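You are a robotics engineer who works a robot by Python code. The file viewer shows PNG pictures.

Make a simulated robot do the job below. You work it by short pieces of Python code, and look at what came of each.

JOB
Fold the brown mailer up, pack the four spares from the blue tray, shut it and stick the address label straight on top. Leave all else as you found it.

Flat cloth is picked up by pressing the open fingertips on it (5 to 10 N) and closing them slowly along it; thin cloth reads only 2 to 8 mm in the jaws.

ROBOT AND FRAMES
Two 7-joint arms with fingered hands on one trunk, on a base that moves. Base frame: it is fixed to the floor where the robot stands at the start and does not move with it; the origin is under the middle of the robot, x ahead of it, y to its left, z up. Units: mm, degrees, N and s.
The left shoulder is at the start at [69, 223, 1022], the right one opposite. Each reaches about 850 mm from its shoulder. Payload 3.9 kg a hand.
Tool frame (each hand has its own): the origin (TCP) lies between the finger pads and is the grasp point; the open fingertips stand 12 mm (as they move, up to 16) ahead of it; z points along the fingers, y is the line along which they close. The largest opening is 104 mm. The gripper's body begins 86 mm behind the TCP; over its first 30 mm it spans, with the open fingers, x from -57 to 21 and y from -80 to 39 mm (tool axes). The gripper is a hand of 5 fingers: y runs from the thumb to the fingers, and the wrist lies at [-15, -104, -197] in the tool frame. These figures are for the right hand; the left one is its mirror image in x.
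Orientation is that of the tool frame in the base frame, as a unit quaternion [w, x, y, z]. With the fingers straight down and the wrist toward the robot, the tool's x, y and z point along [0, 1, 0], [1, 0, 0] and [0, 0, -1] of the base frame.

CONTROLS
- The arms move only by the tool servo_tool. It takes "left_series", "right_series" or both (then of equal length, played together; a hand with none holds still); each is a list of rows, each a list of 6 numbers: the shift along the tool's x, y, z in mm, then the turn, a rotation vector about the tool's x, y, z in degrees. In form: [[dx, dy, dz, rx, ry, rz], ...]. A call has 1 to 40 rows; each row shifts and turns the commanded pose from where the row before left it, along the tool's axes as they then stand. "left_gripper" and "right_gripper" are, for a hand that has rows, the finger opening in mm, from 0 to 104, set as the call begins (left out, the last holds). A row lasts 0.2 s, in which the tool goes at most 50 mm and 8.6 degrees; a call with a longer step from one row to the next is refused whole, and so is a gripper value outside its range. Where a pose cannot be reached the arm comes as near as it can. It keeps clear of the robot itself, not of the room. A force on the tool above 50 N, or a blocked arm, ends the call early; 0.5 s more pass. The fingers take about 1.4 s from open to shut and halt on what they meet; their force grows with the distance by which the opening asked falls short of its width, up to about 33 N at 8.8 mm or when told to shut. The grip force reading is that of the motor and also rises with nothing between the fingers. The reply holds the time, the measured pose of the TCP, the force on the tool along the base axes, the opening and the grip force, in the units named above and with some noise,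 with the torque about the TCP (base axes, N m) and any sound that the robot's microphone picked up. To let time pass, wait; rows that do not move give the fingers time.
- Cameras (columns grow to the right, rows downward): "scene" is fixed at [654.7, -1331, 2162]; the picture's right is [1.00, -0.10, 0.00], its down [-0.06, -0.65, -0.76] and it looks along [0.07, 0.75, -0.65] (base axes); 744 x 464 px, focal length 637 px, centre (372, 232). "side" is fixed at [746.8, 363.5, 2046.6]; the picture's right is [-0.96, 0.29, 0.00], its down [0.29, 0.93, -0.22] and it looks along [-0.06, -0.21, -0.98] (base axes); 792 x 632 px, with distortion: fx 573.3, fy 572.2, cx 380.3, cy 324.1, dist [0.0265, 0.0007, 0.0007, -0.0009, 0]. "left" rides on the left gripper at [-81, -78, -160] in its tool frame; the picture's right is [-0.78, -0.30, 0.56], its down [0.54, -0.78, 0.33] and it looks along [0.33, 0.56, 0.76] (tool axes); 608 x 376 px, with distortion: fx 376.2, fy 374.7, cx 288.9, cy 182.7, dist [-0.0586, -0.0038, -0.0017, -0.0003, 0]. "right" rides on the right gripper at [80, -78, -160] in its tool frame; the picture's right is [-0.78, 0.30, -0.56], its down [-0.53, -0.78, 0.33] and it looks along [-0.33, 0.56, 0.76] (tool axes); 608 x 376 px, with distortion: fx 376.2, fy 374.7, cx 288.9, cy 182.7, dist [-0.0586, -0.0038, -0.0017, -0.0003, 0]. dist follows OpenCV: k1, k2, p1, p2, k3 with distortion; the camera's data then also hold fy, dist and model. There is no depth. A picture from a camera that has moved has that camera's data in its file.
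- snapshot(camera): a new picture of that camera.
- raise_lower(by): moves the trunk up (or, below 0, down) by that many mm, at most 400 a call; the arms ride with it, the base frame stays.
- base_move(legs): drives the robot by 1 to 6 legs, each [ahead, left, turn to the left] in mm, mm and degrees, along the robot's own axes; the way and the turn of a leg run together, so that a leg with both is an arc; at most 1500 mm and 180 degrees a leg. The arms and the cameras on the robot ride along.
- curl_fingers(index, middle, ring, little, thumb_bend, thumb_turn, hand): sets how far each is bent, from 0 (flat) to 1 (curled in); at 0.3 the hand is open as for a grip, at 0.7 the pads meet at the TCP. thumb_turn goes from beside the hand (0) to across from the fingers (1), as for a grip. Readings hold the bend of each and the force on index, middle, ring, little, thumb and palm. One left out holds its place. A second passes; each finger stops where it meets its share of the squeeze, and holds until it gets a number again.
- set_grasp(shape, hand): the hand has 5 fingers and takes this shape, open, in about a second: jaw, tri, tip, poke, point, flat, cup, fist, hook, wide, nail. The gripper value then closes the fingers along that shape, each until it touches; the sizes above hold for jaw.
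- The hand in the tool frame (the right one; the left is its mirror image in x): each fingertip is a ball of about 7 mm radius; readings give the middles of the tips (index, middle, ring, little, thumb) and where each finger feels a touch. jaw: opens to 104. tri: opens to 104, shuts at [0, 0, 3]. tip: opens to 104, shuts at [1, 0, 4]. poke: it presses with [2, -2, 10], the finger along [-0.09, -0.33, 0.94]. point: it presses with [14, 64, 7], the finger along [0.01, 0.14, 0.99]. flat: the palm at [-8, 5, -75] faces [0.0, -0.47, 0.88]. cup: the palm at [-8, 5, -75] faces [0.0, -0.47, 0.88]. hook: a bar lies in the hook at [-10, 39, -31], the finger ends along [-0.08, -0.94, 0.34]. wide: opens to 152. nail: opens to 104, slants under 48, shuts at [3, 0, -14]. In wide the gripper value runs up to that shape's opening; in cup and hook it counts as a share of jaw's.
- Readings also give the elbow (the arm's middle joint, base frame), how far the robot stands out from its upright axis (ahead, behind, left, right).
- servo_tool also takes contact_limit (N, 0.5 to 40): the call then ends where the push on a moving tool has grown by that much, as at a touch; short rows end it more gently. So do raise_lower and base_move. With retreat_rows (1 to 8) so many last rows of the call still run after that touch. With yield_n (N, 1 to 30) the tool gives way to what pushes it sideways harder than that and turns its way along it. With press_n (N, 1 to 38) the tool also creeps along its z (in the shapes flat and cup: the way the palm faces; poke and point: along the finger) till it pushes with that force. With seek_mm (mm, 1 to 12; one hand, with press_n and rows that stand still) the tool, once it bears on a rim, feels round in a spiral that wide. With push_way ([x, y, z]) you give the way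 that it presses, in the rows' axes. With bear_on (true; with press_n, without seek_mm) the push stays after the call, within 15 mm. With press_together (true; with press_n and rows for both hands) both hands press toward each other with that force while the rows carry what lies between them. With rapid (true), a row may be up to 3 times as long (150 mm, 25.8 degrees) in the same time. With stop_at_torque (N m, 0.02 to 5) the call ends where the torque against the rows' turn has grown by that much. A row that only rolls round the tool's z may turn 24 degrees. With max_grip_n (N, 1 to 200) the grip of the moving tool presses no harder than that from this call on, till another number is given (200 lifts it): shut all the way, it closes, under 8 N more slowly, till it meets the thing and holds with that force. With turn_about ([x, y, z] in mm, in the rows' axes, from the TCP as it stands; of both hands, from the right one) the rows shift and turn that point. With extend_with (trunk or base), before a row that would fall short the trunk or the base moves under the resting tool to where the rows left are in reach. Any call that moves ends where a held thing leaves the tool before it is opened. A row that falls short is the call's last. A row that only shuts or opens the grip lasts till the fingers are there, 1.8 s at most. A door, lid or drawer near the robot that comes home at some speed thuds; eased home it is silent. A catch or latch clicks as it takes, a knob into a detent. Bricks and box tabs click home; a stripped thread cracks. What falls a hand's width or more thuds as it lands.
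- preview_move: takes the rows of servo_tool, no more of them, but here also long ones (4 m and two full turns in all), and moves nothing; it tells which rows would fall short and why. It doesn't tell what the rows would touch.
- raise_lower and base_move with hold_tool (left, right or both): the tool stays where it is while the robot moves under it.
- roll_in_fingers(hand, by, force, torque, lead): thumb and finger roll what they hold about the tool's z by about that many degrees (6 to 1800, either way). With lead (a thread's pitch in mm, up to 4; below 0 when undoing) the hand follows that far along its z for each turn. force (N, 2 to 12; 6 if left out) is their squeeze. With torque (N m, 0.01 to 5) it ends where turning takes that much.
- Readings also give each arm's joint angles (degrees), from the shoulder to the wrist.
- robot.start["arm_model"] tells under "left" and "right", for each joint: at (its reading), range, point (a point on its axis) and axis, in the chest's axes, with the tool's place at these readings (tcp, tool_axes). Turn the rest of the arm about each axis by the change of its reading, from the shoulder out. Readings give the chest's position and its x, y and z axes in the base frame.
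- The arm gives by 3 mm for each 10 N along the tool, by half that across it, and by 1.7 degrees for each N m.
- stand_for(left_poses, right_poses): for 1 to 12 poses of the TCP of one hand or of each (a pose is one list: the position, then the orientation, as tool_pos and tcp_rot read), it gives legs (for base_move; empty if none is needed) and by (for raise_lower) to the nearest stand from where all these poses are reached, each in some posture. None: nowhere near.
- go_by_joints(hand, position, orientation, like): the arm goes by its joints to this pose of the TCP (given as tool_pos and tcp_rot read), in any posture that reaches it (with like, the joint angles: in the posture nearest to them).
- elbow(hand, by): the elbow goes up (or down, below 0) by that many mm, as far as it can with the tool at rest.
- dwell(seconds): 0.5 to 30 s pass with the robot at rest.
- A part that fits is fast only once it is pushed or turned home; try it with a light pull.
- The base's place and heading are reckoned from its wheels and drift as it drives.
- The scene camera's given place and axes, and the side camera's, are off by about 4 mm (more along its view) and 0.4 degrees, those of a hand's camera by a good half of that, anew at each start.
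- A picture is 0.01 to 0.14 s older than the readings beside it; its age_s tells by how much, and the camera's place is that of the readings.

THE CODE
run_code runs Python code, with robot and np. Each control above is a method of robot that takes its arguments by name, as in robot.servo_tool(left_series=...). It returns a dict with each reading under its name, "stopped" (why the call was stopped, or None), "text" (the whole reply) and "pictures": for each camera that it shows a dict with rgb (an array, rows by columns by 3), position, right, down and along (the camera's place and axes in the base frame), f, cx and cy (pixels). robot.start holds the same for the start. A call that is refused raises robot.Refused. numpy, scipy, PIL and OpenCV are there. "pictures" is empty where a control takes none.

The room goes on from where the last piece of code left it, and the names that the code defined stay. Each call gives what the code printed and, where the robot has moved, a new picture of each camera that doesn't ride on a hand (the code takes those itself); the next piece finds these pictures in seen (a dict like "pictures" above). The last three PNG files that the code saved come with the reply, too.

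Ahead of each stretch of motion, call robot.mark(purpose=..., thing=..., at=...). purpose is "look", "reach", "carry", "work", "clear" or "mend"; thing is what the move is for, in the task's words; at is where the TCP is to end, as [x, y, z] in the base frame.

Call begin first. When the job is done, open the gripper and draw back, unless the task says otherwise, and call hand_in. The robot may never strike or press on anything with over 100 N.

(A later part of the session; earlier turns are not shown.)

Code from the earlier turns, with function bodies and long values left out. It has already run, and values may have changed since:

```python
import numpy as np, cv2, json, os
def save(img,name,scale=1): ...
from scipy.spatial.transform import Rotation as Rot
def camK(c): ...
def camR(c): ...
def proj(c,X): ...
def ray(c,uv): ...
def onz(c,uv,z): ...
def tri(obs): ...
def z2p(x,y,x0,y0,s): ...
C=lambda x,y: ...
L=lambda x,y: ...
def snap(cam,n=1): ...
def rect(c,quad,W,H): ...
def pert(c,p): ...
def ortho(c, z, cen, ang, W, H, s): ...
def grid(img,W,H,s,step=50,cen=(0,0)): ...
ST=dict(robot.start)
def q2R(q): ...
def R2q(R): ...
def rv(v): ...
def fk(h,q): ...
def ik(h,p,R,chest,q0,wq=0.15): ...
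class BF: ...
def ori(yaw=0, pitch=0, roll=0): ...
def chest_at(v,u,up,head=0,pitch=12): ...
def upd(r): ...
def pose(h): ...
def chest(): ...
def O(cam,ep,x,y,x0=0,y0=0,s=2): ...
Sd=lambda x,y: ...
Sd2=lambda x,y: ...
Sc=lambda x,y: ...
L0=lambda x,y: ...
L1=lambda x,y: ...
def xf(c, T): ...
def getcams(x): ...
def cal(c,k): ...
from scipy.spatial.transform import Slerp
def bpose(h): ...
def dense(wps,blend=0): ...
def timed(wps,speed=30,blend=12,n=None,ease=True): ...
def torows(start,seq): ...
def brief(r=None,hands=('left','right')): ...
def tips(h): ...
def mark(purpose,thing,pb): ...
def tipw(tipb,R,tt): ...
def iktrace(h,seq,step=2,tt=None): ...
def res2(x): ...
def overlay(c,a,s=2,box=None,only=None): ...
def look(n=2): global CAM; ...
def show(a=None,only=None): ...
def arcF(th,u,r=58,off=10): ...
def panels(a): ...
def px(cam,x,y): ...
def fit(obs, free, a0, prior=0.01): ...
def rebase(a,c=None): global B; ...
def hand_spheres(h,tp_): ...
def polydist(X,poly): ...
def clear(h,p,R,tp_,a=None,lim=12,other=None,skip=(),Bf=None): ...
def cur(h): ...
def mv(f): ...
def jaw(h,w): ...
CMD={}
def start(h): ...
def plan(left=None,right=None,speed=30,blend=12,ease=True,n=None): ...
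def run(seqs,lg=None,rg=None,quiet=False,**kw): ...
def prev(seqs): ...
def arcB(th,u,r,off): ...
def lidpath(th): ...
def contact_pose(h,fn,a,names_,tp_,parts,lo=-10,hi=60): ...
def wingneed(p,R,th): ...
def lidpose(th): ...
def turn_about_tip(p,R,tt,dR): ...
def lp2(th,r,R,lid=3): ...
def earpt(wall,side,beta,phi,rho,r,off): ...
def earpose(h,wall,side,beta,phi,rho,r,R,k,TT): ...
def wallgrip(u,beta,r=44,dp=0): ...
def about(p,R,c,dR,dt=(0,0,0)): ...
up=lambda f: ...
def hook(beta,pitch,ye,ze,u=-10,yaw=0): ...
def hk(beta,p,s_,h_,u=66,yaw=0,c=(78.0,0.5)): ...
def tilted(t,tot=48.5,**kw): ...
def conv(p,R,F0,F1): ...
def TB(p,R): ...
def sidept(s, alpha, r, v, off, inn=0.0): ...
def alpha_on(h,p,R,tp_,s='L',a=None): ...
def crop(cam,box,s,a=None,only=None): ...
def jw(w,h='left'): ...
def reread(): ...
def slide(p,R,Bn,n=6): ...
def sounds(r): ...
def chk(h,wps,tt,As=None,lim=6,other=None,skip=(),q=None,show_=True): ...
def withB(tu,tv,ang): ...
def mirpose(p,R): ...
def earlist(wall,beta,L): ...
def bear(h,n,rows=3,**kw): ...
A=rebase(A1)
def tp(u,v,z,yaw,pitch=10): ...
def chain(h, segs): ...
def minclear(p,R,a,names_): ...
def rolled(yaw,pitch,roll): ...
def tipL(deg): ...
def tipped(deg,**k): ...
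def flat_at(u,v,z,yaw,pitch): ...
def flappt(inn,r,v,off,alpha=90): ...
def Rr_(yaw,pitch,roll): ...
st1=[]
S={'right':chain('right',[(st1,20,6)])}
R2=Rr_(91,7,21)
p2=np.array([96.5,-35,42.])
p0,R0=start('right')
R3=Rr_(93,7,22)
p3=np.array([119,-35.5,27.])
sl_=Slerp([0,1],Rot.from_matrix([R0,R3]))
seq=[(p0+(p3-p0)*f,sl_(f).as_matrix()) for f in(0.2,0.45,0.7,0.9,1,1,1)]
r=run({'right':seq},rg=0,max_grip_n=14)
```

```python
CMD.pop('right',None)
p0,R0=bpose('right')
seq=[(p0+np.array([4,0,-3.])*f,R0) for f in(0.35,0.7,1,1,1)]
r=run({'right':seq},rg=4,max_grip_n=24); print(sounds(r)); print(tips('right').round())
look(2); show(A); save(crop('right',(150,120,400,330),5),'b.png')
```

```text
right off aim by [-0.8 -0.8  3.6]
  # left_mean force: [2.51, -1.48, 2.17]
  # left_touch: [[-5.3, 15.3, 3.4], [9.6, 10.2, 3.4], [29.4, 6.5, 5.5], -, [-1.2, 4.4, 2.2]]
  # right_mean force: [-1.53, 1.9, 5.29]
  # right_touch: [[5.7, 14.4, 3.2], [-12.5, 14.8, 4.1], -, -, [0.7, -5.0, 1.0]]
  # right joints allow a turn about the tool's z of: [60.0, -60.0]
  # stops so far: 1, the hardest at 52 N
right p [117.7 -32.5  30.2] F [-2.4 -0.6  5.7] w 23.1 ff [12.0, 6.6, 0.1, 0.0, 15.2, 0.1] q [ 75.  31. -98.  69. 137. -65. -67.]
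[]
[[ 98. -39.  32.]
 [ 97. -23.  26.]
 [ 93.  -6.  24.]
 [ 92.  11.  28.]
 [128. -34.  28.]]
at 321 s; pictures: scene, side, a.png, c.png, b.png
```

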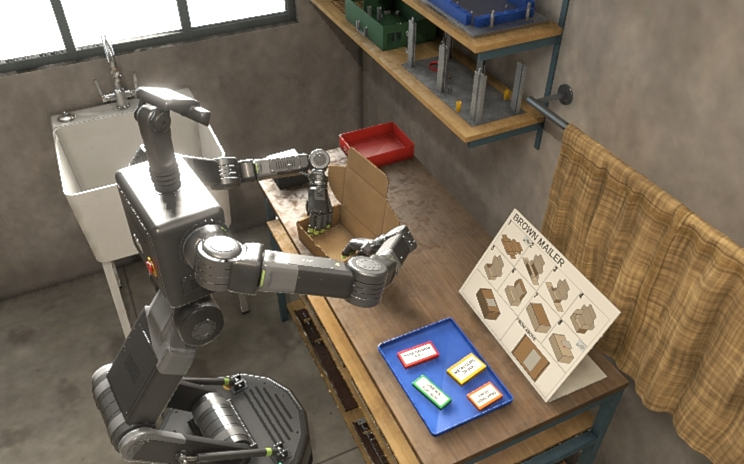

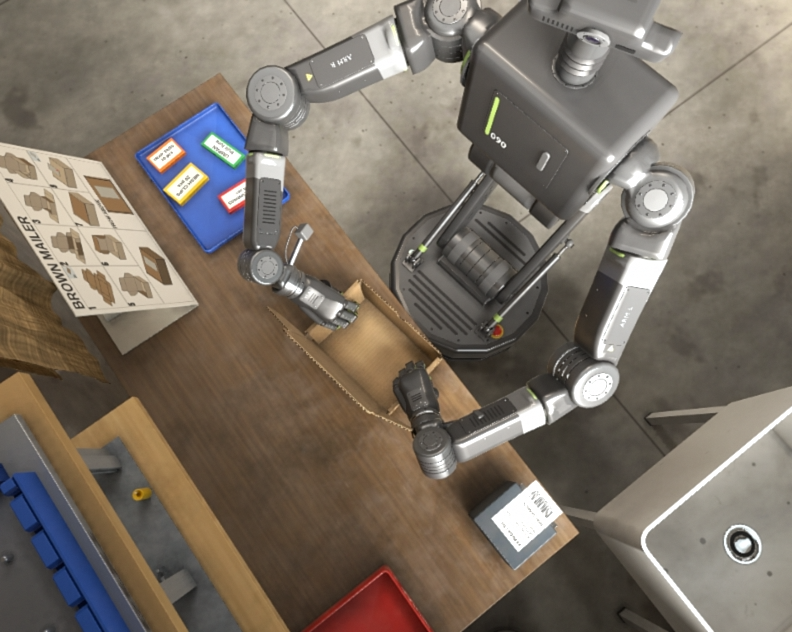

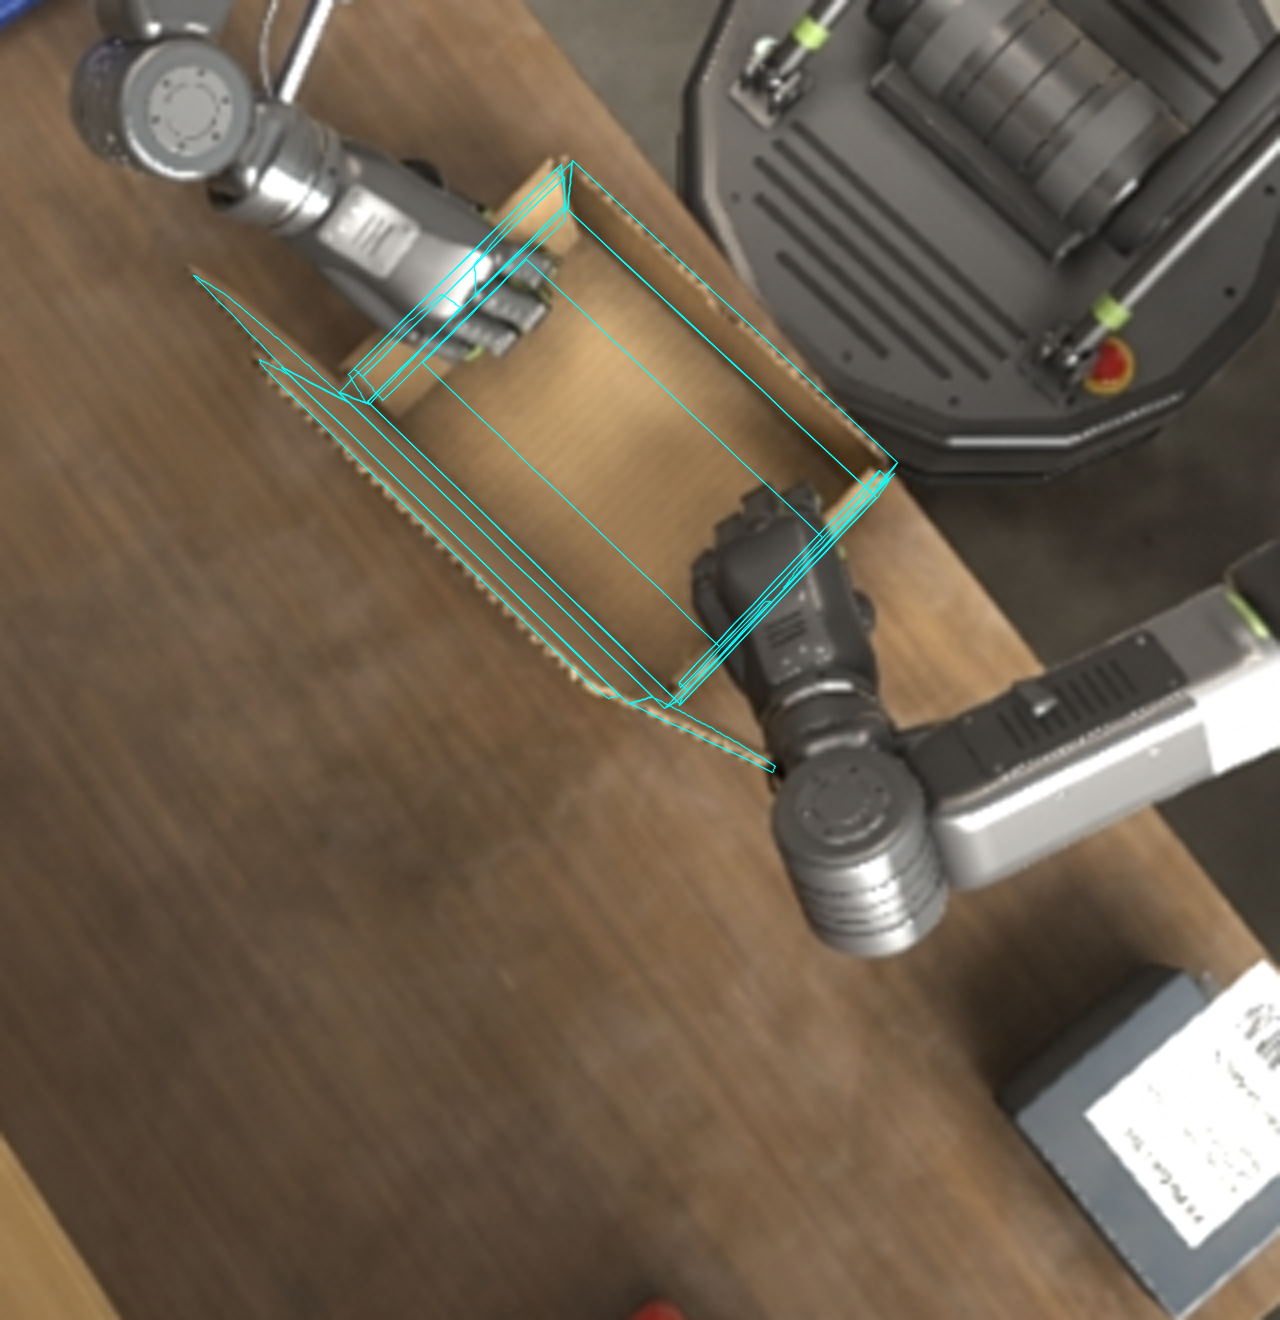

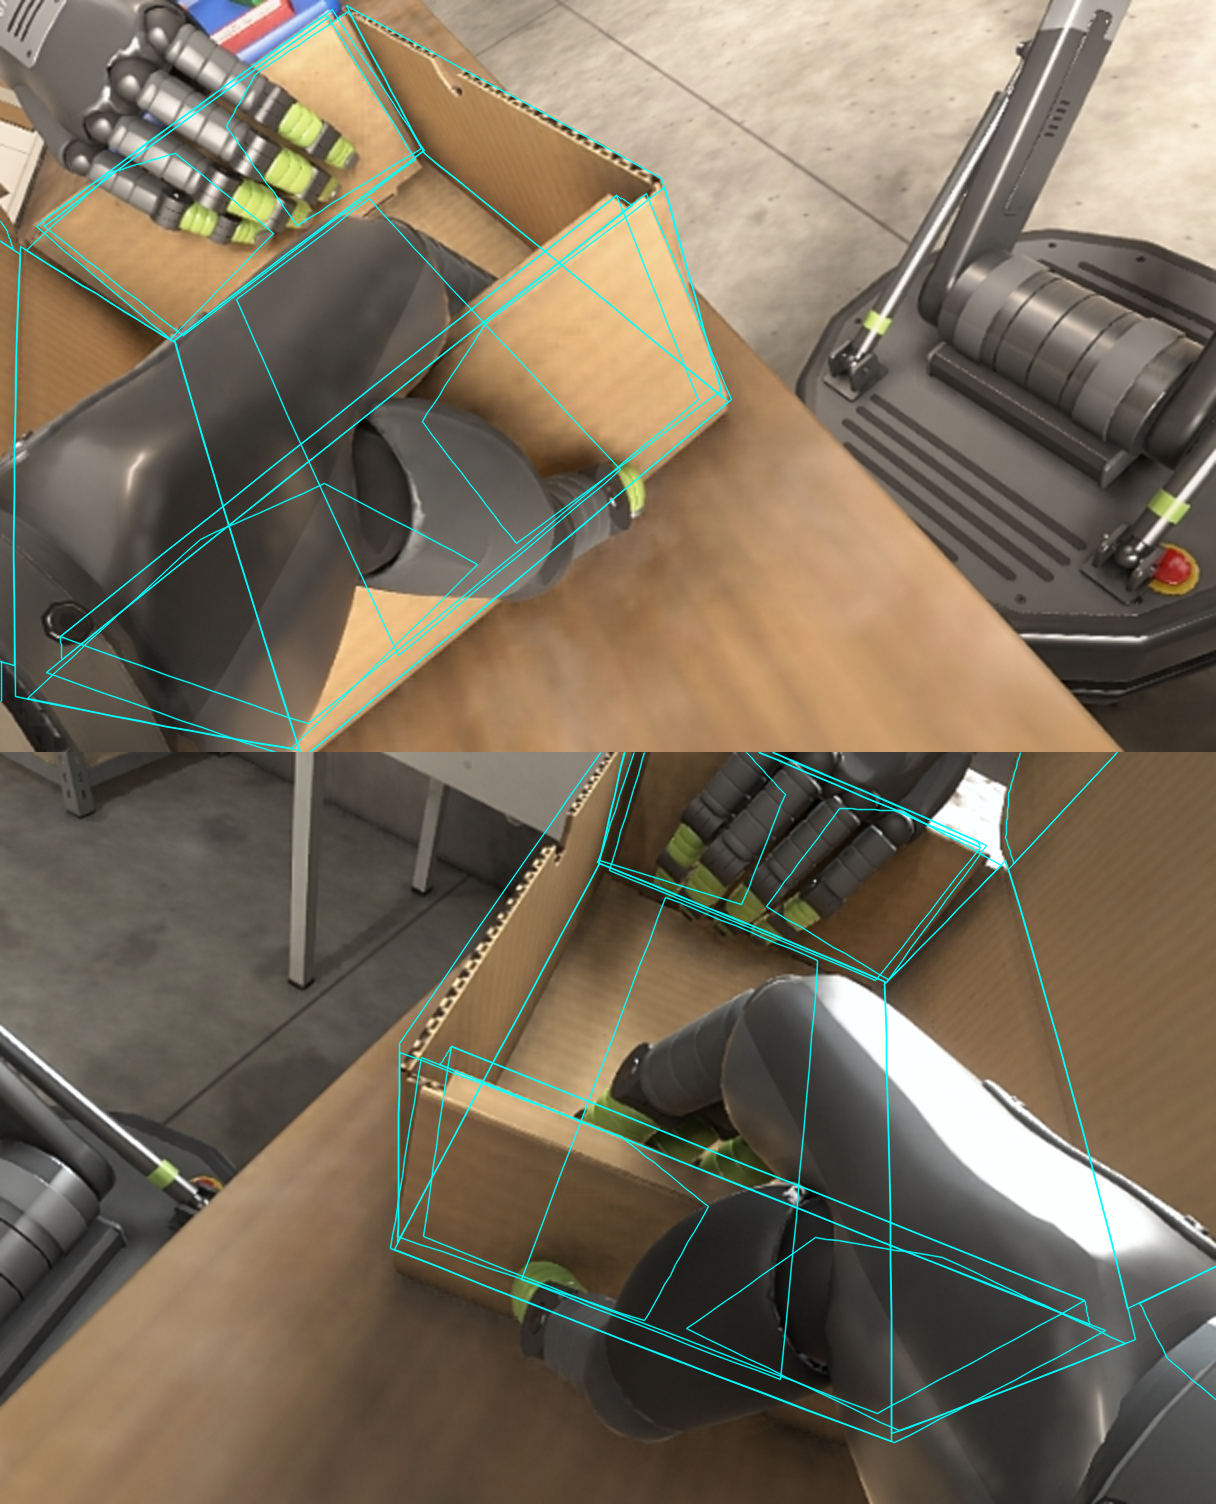

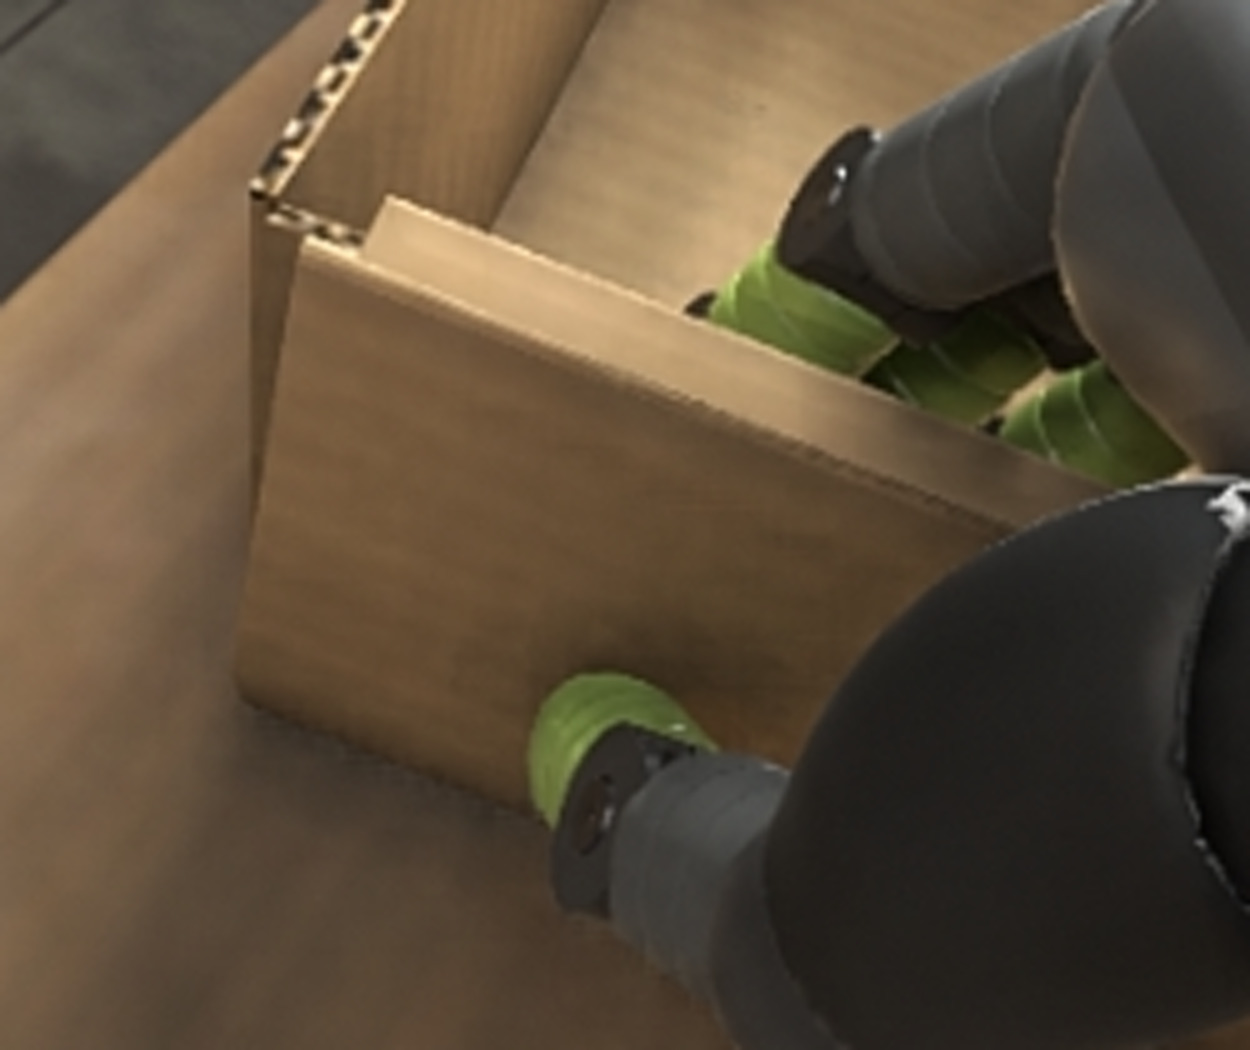

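```python
p0,R0=start('right')
seq=[(p0+np.array([2,0,3.])*f,R0) for f in(0.5,1,1,1,1)]
r=run({'right':seq},rg=0,max_grip_n=200); print(sounds(r)); print(tips('right').round())
look(2); show(A); save(crop('right',(150,120,400,330),5),'b.png')
```

```text
# left_mean force: [0.77, -1.67, 3.5]
  # left_touch: [[-6.6, 15.7, 2.2], [9.1, 10.2, 2.6], [27.7, 5.7, 1.7], -, [-1.4, 3.3, 2.3]]
  # right_mean force: [-0.81, 2.03, -0.23]
  # right_touch: [[10.9, 10.6, 4.7], [-10.5, 6.1, 2.5], [-27.0, 6.5, -2.0], [-41.7, 7.6, -12.8], [3.6, -0.5, 0.1]]
  # right joints allow a turn about the tool's z of: [60.0, -60.0]
  # stops so far: 1, the hardest at 52 N
right p [120.4 -32.2  29.7] F [-3.   0.6 -0.4] w 7.5 ff [18.3, 7.3, 1.4, 2.2, 26.8, 0.0] q [ 75.  32. -98.  69. 137. -66. -67.]
[]
[[108. -43.  32.]
 [107. -23.  24.]
 [107.  -7.  22.]
 [108.  10.  26.]
 [126. -36.  30.]]
at 324 s; pictures: scene, side, a.png, c.png, b.png
```

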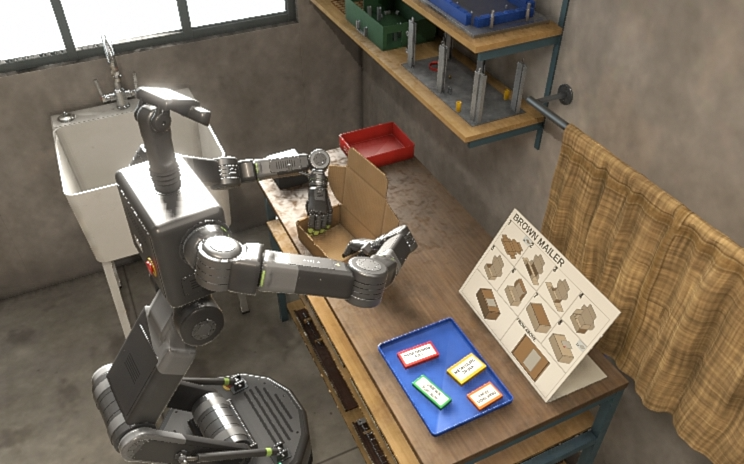

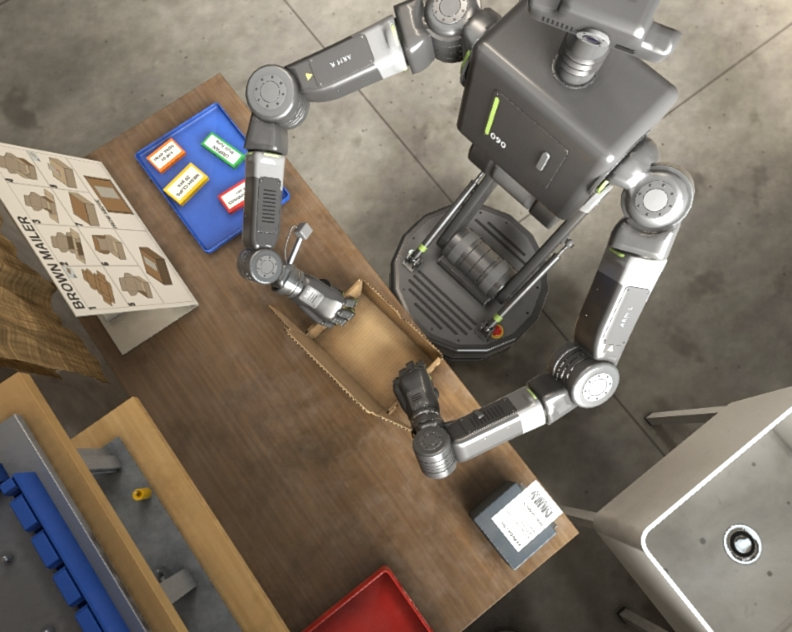

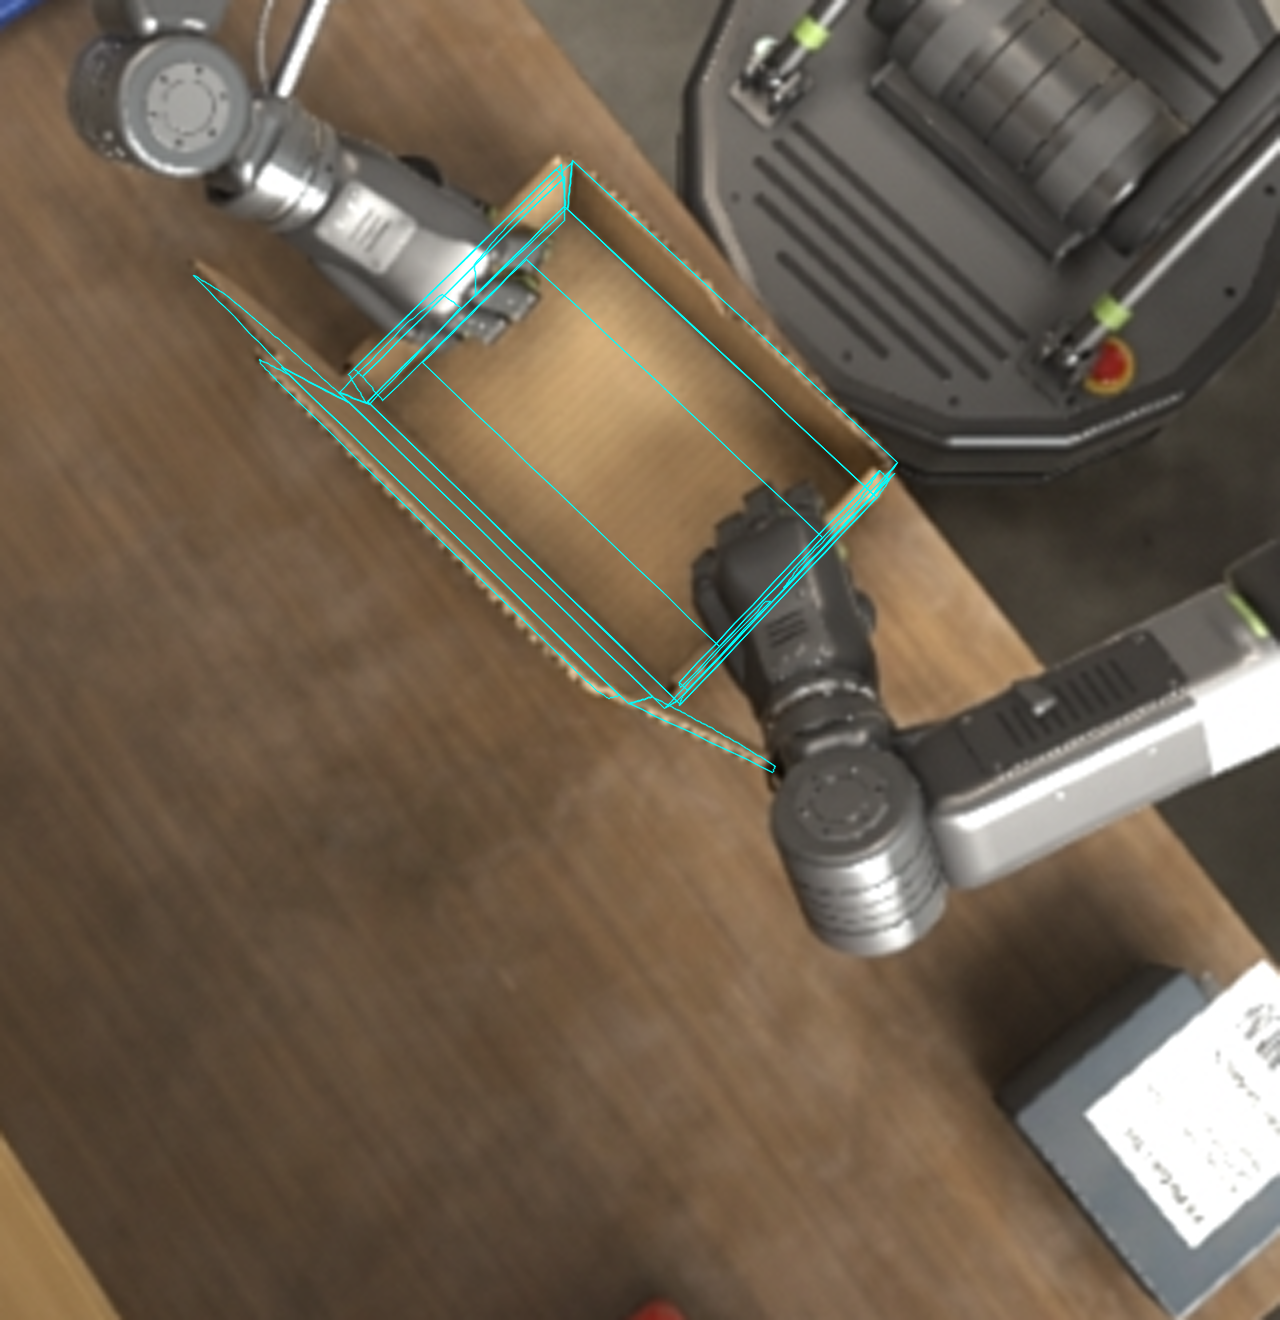

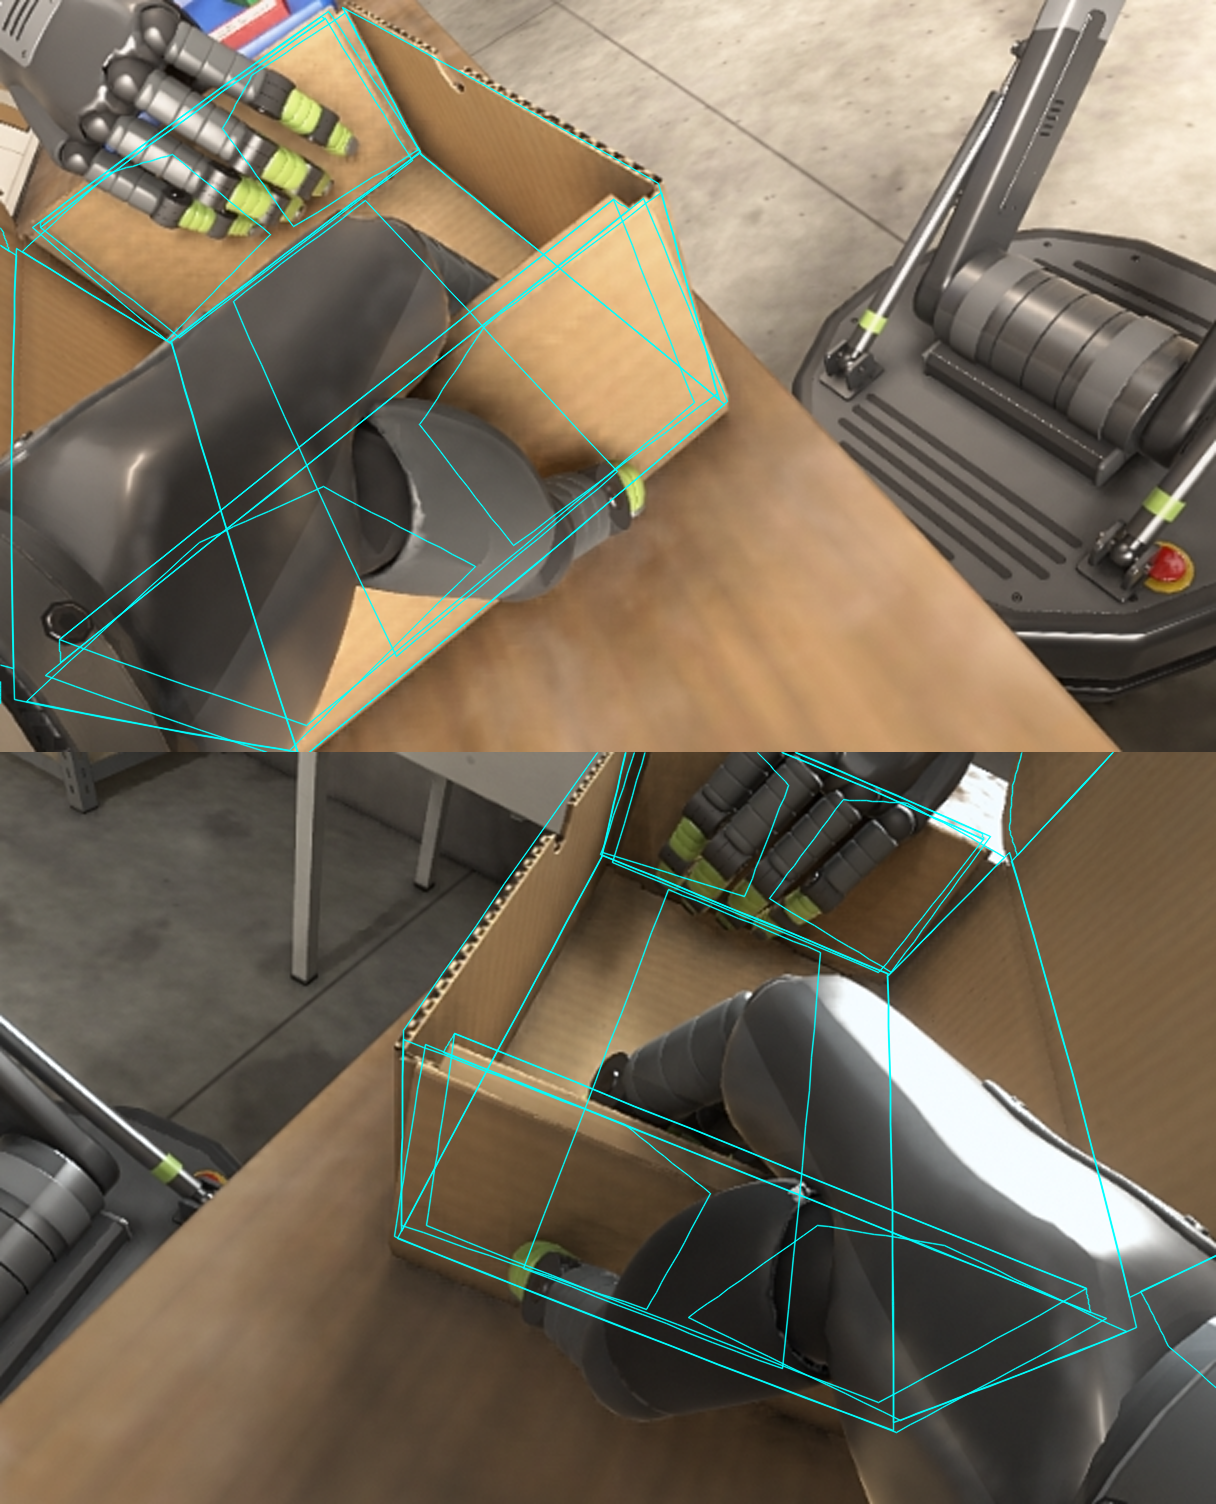

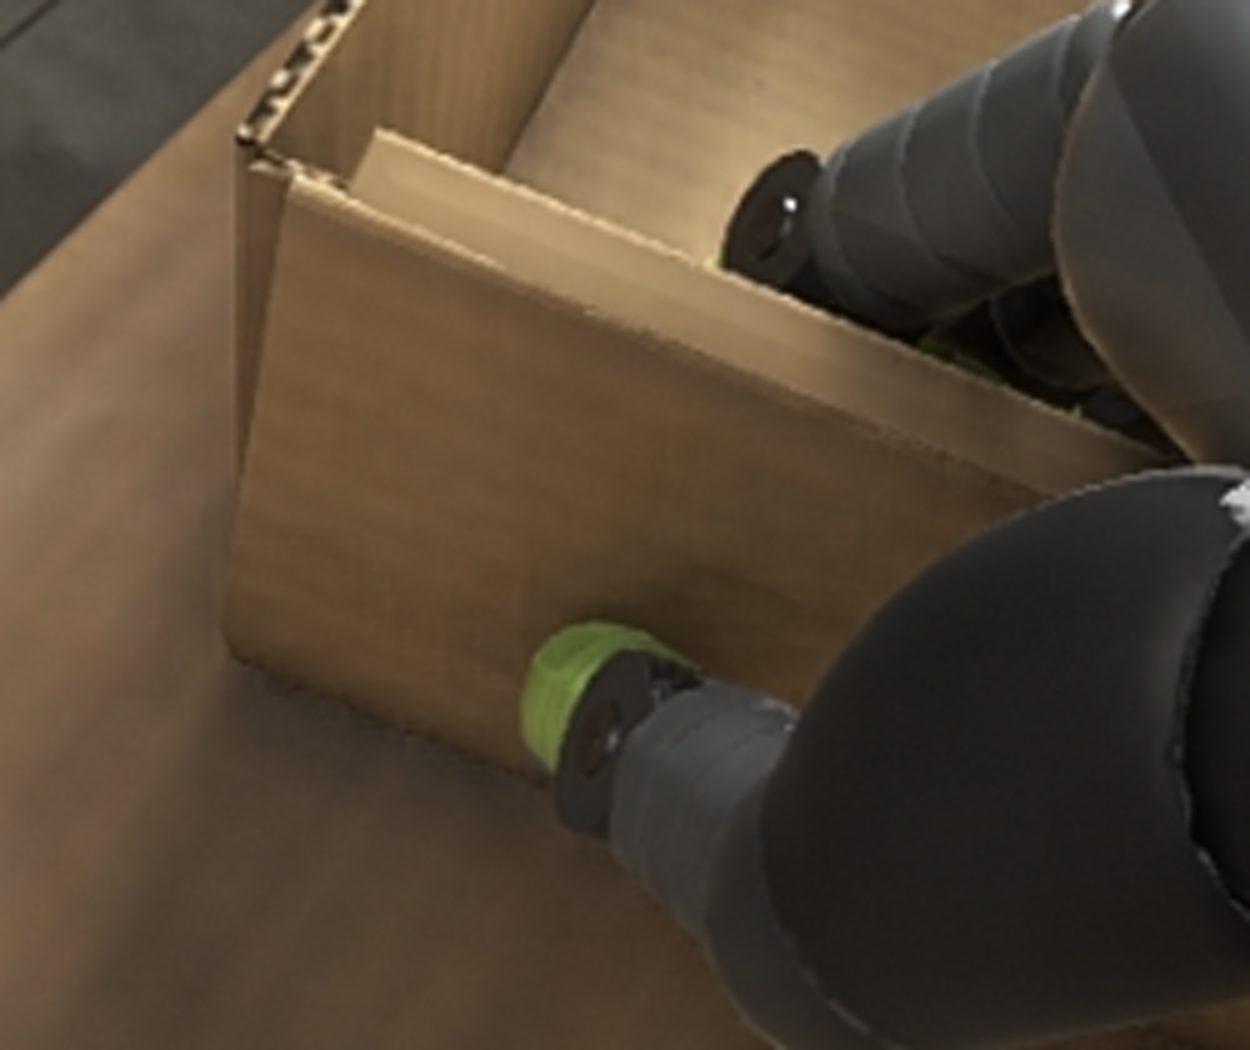

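```python
p,R=bpose('right')
mark('work','right inner flap, tabs into slots',p+[0,0,-15])
r=upd(robot.servo_tool(right_series=[[0]*6]*9,right_gripper=0,max_grip_n=8,press_n=26,push_way=list(R.T@np.array([0,0,-1.]))))
CMD.pop('right',None); brief(r); print(sounds(r)); print(tips('right').round())
look(2); show(A); save(crop('right',(150,60,400,270),5),'b.png')
```

```text
# left_mean force: [2.97, -0.56, 1.78]
  # left_touch: [[-5.8, 16.1, 3.2], [9.5, 10.3, 3.6], [26.4, 5.0, -0.8], -, [-1.2, 4.0, 2.7]]
  # right_mean force: [-2.85, -2.28, 17.54]
  # right_touch: [[6.1, 6.9, 2.8], [-11.6, 5.6, 3.1], -, [-49.2, 14.0, -74.1], [2.5, -3.2, 3.3]]
  # right joints allow a turn about the tool's z of: [60.0, -50.0]
  # heard: click, click
  # stops so far: 1, the hardest at 52 N
left p [-122.3  -30.8   12.2] F [2.  3.5 0.3] w 8.6 ff [12.1, 5.2, 1.4, 0.0, 17.9, 4.8] q [  49.   26.  -44.   61.   95. -101.  -79.]
right p [119.5 -30.5  20.6] F [ 1.3 -4.9 25.4] w 9.3 ff [3.8, 1.5, 0.1, 2.2, 8.0, 17.0] q [ 74.  31. -98.  68. 135. -64. -70.]
['heard: click, click']
[[108. -38.  21.]
 [107. -22.  15.]
 [106.  -5.  14.]
 [108.  14.  20.]
 [127. -33.  19.]]
at 326 s; pictures: scene, side, a.png, c.png, b.png
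```

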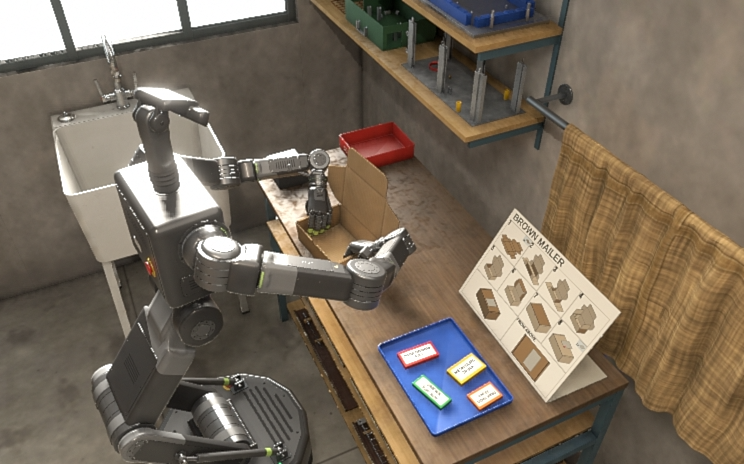

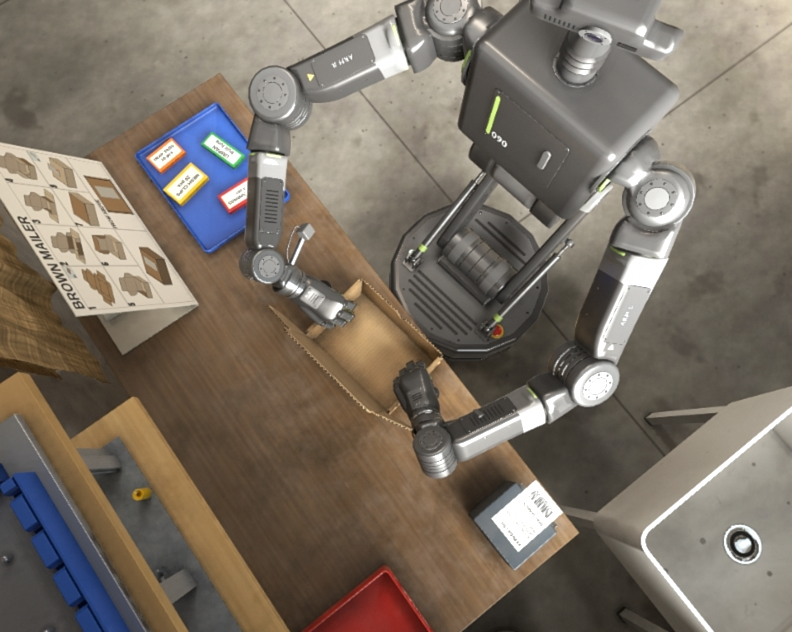

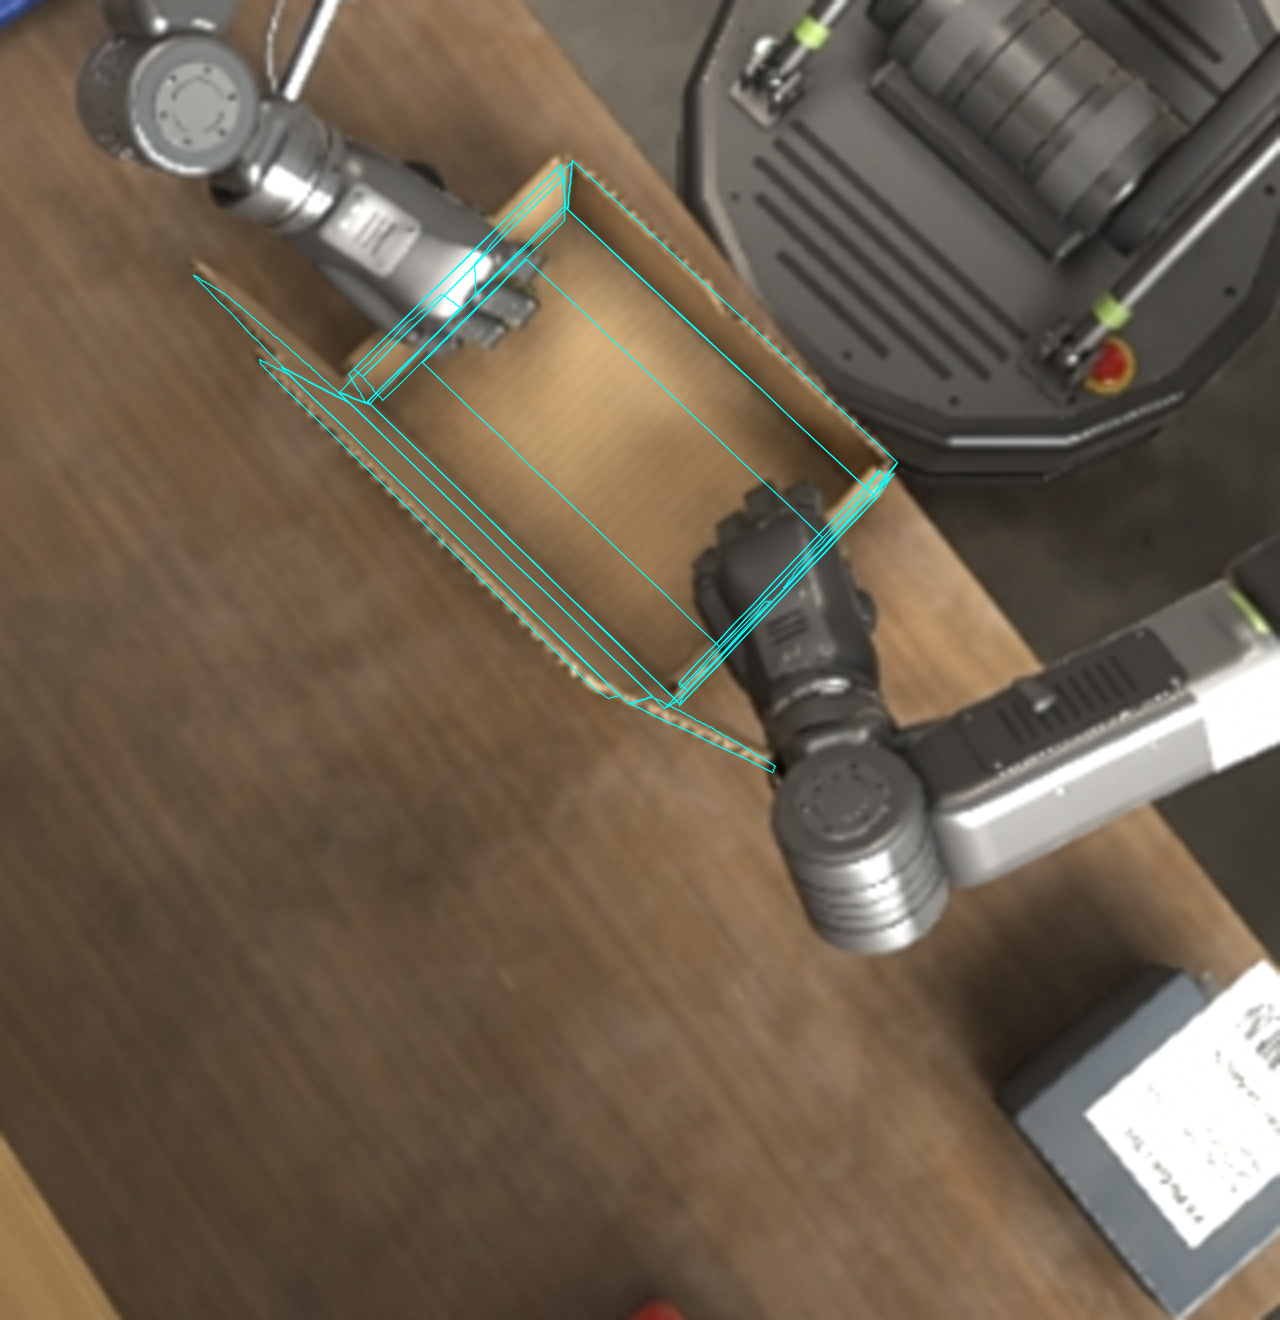

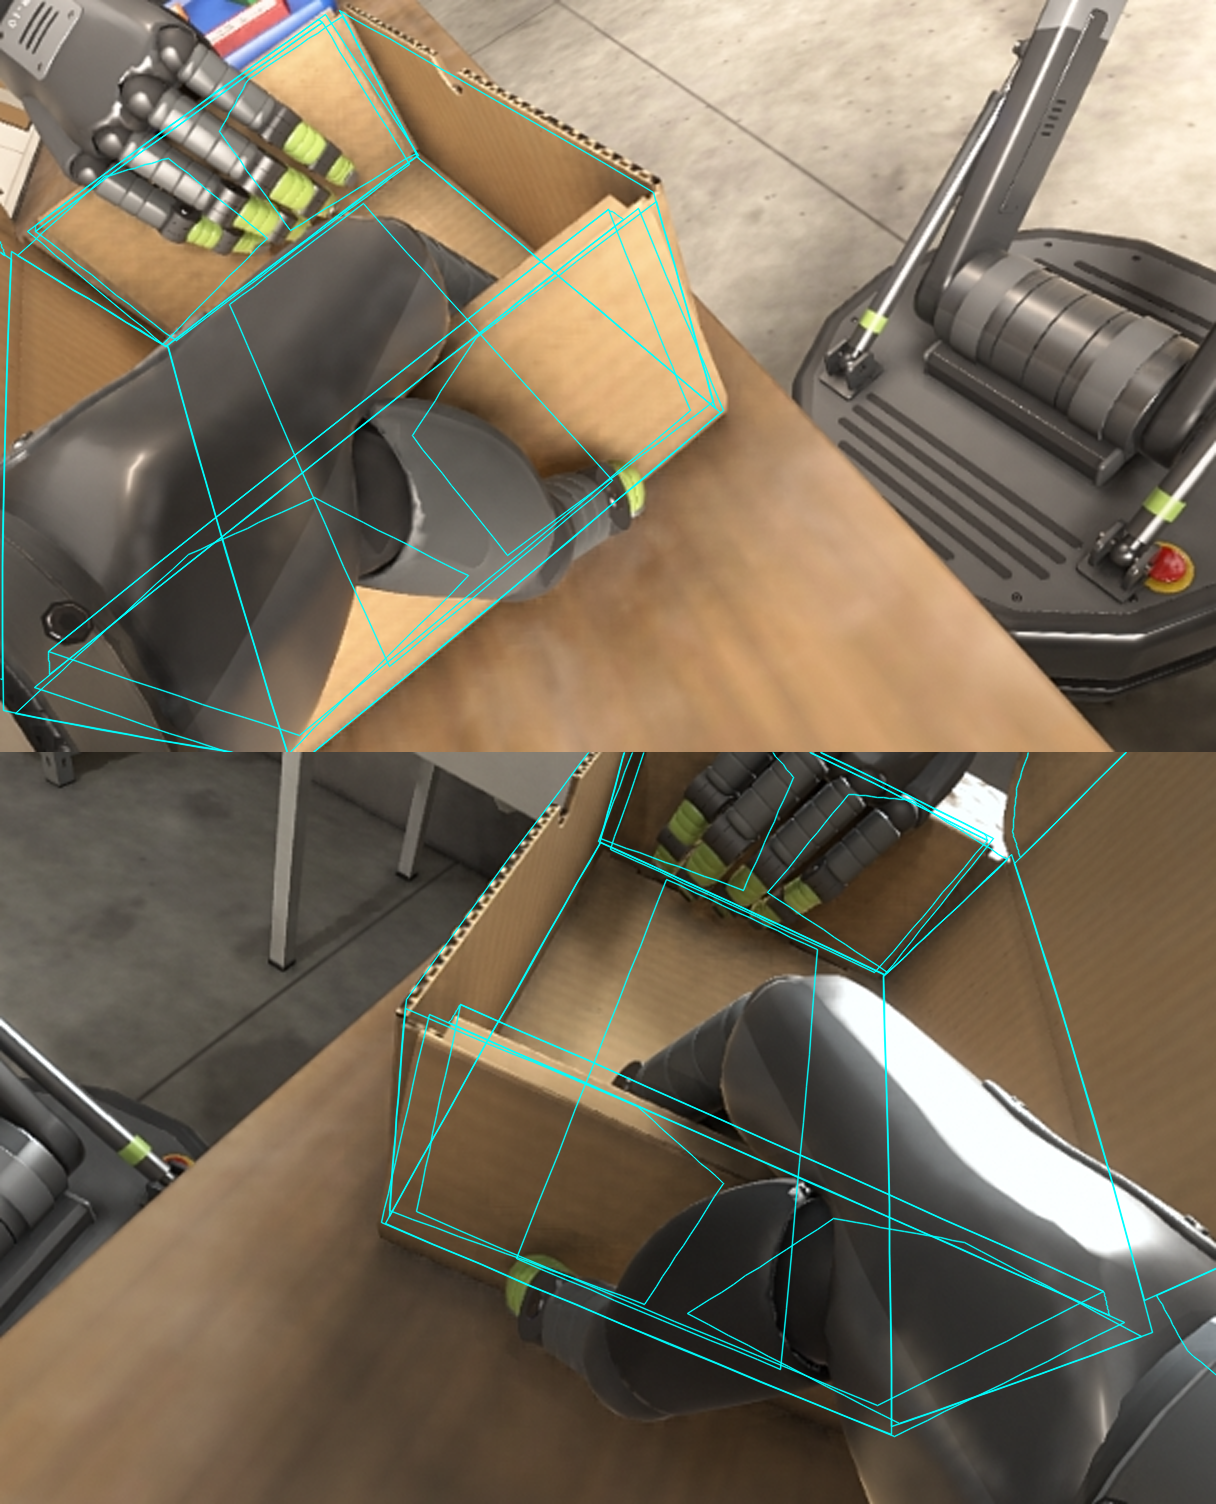

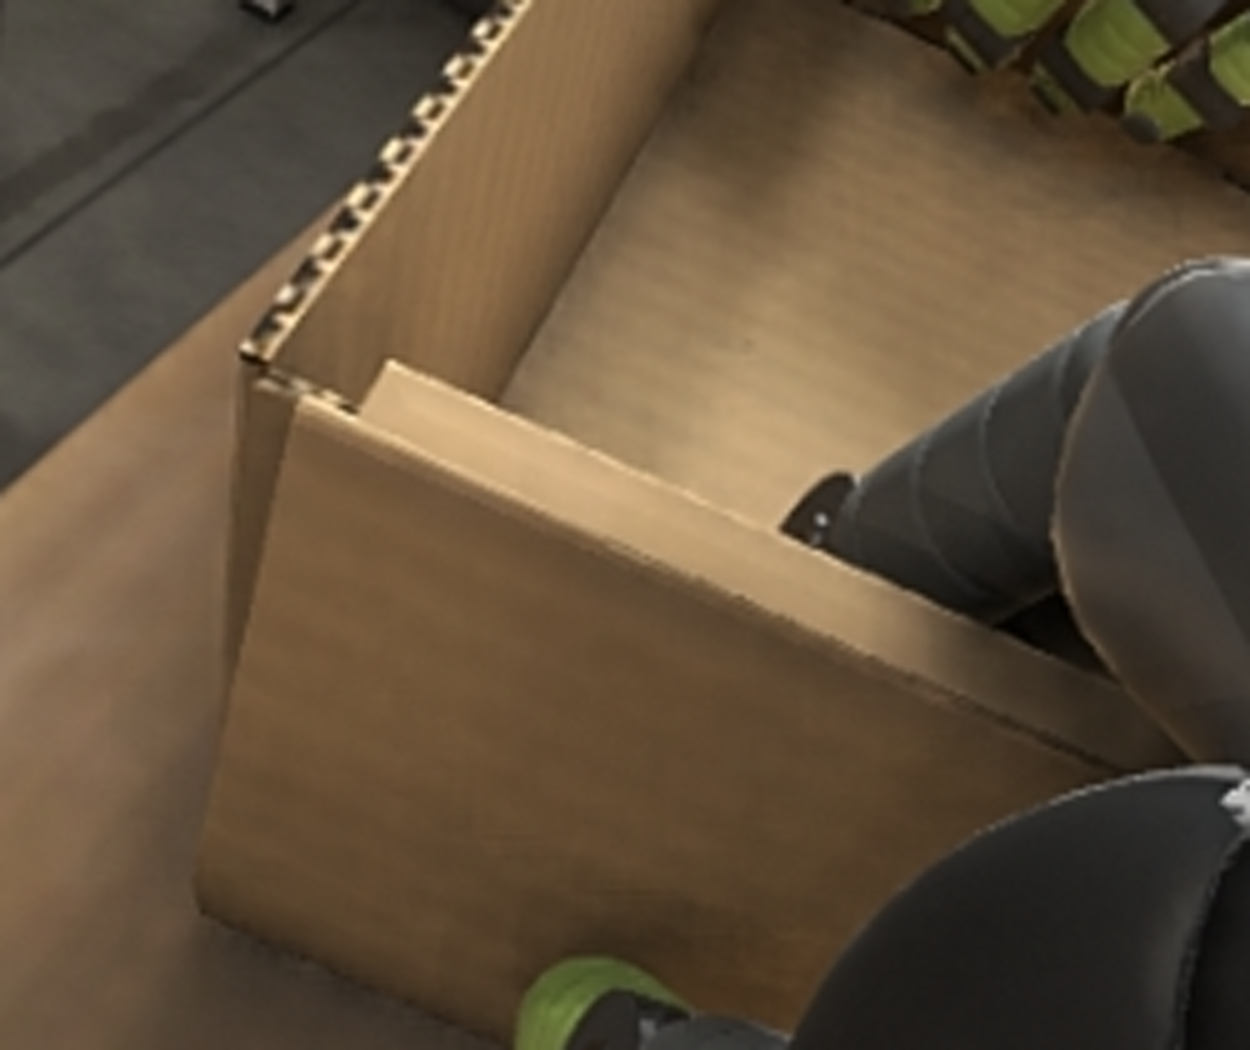

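```python
look(6)
TB=(130,95,300,260); TC=(370,310,520,445)
def rawcrop(cam,box,s):
    im=CAM[cam]['rgb']; x0,y0,x1,y1=box
    return cv2.resize(np.ascontiguousarray(im[y0:y1,x0:x1]).astype(np.uint8),None,fx=s,fy=s,interpolation=cv2.INTER_CUBIC)
save(rawcrop('side',TB,7),'a.png'); save(rawcrop('scene',TC,8),'b.png')
```

```text
at 326 s; pictures: a.png, b.png
```

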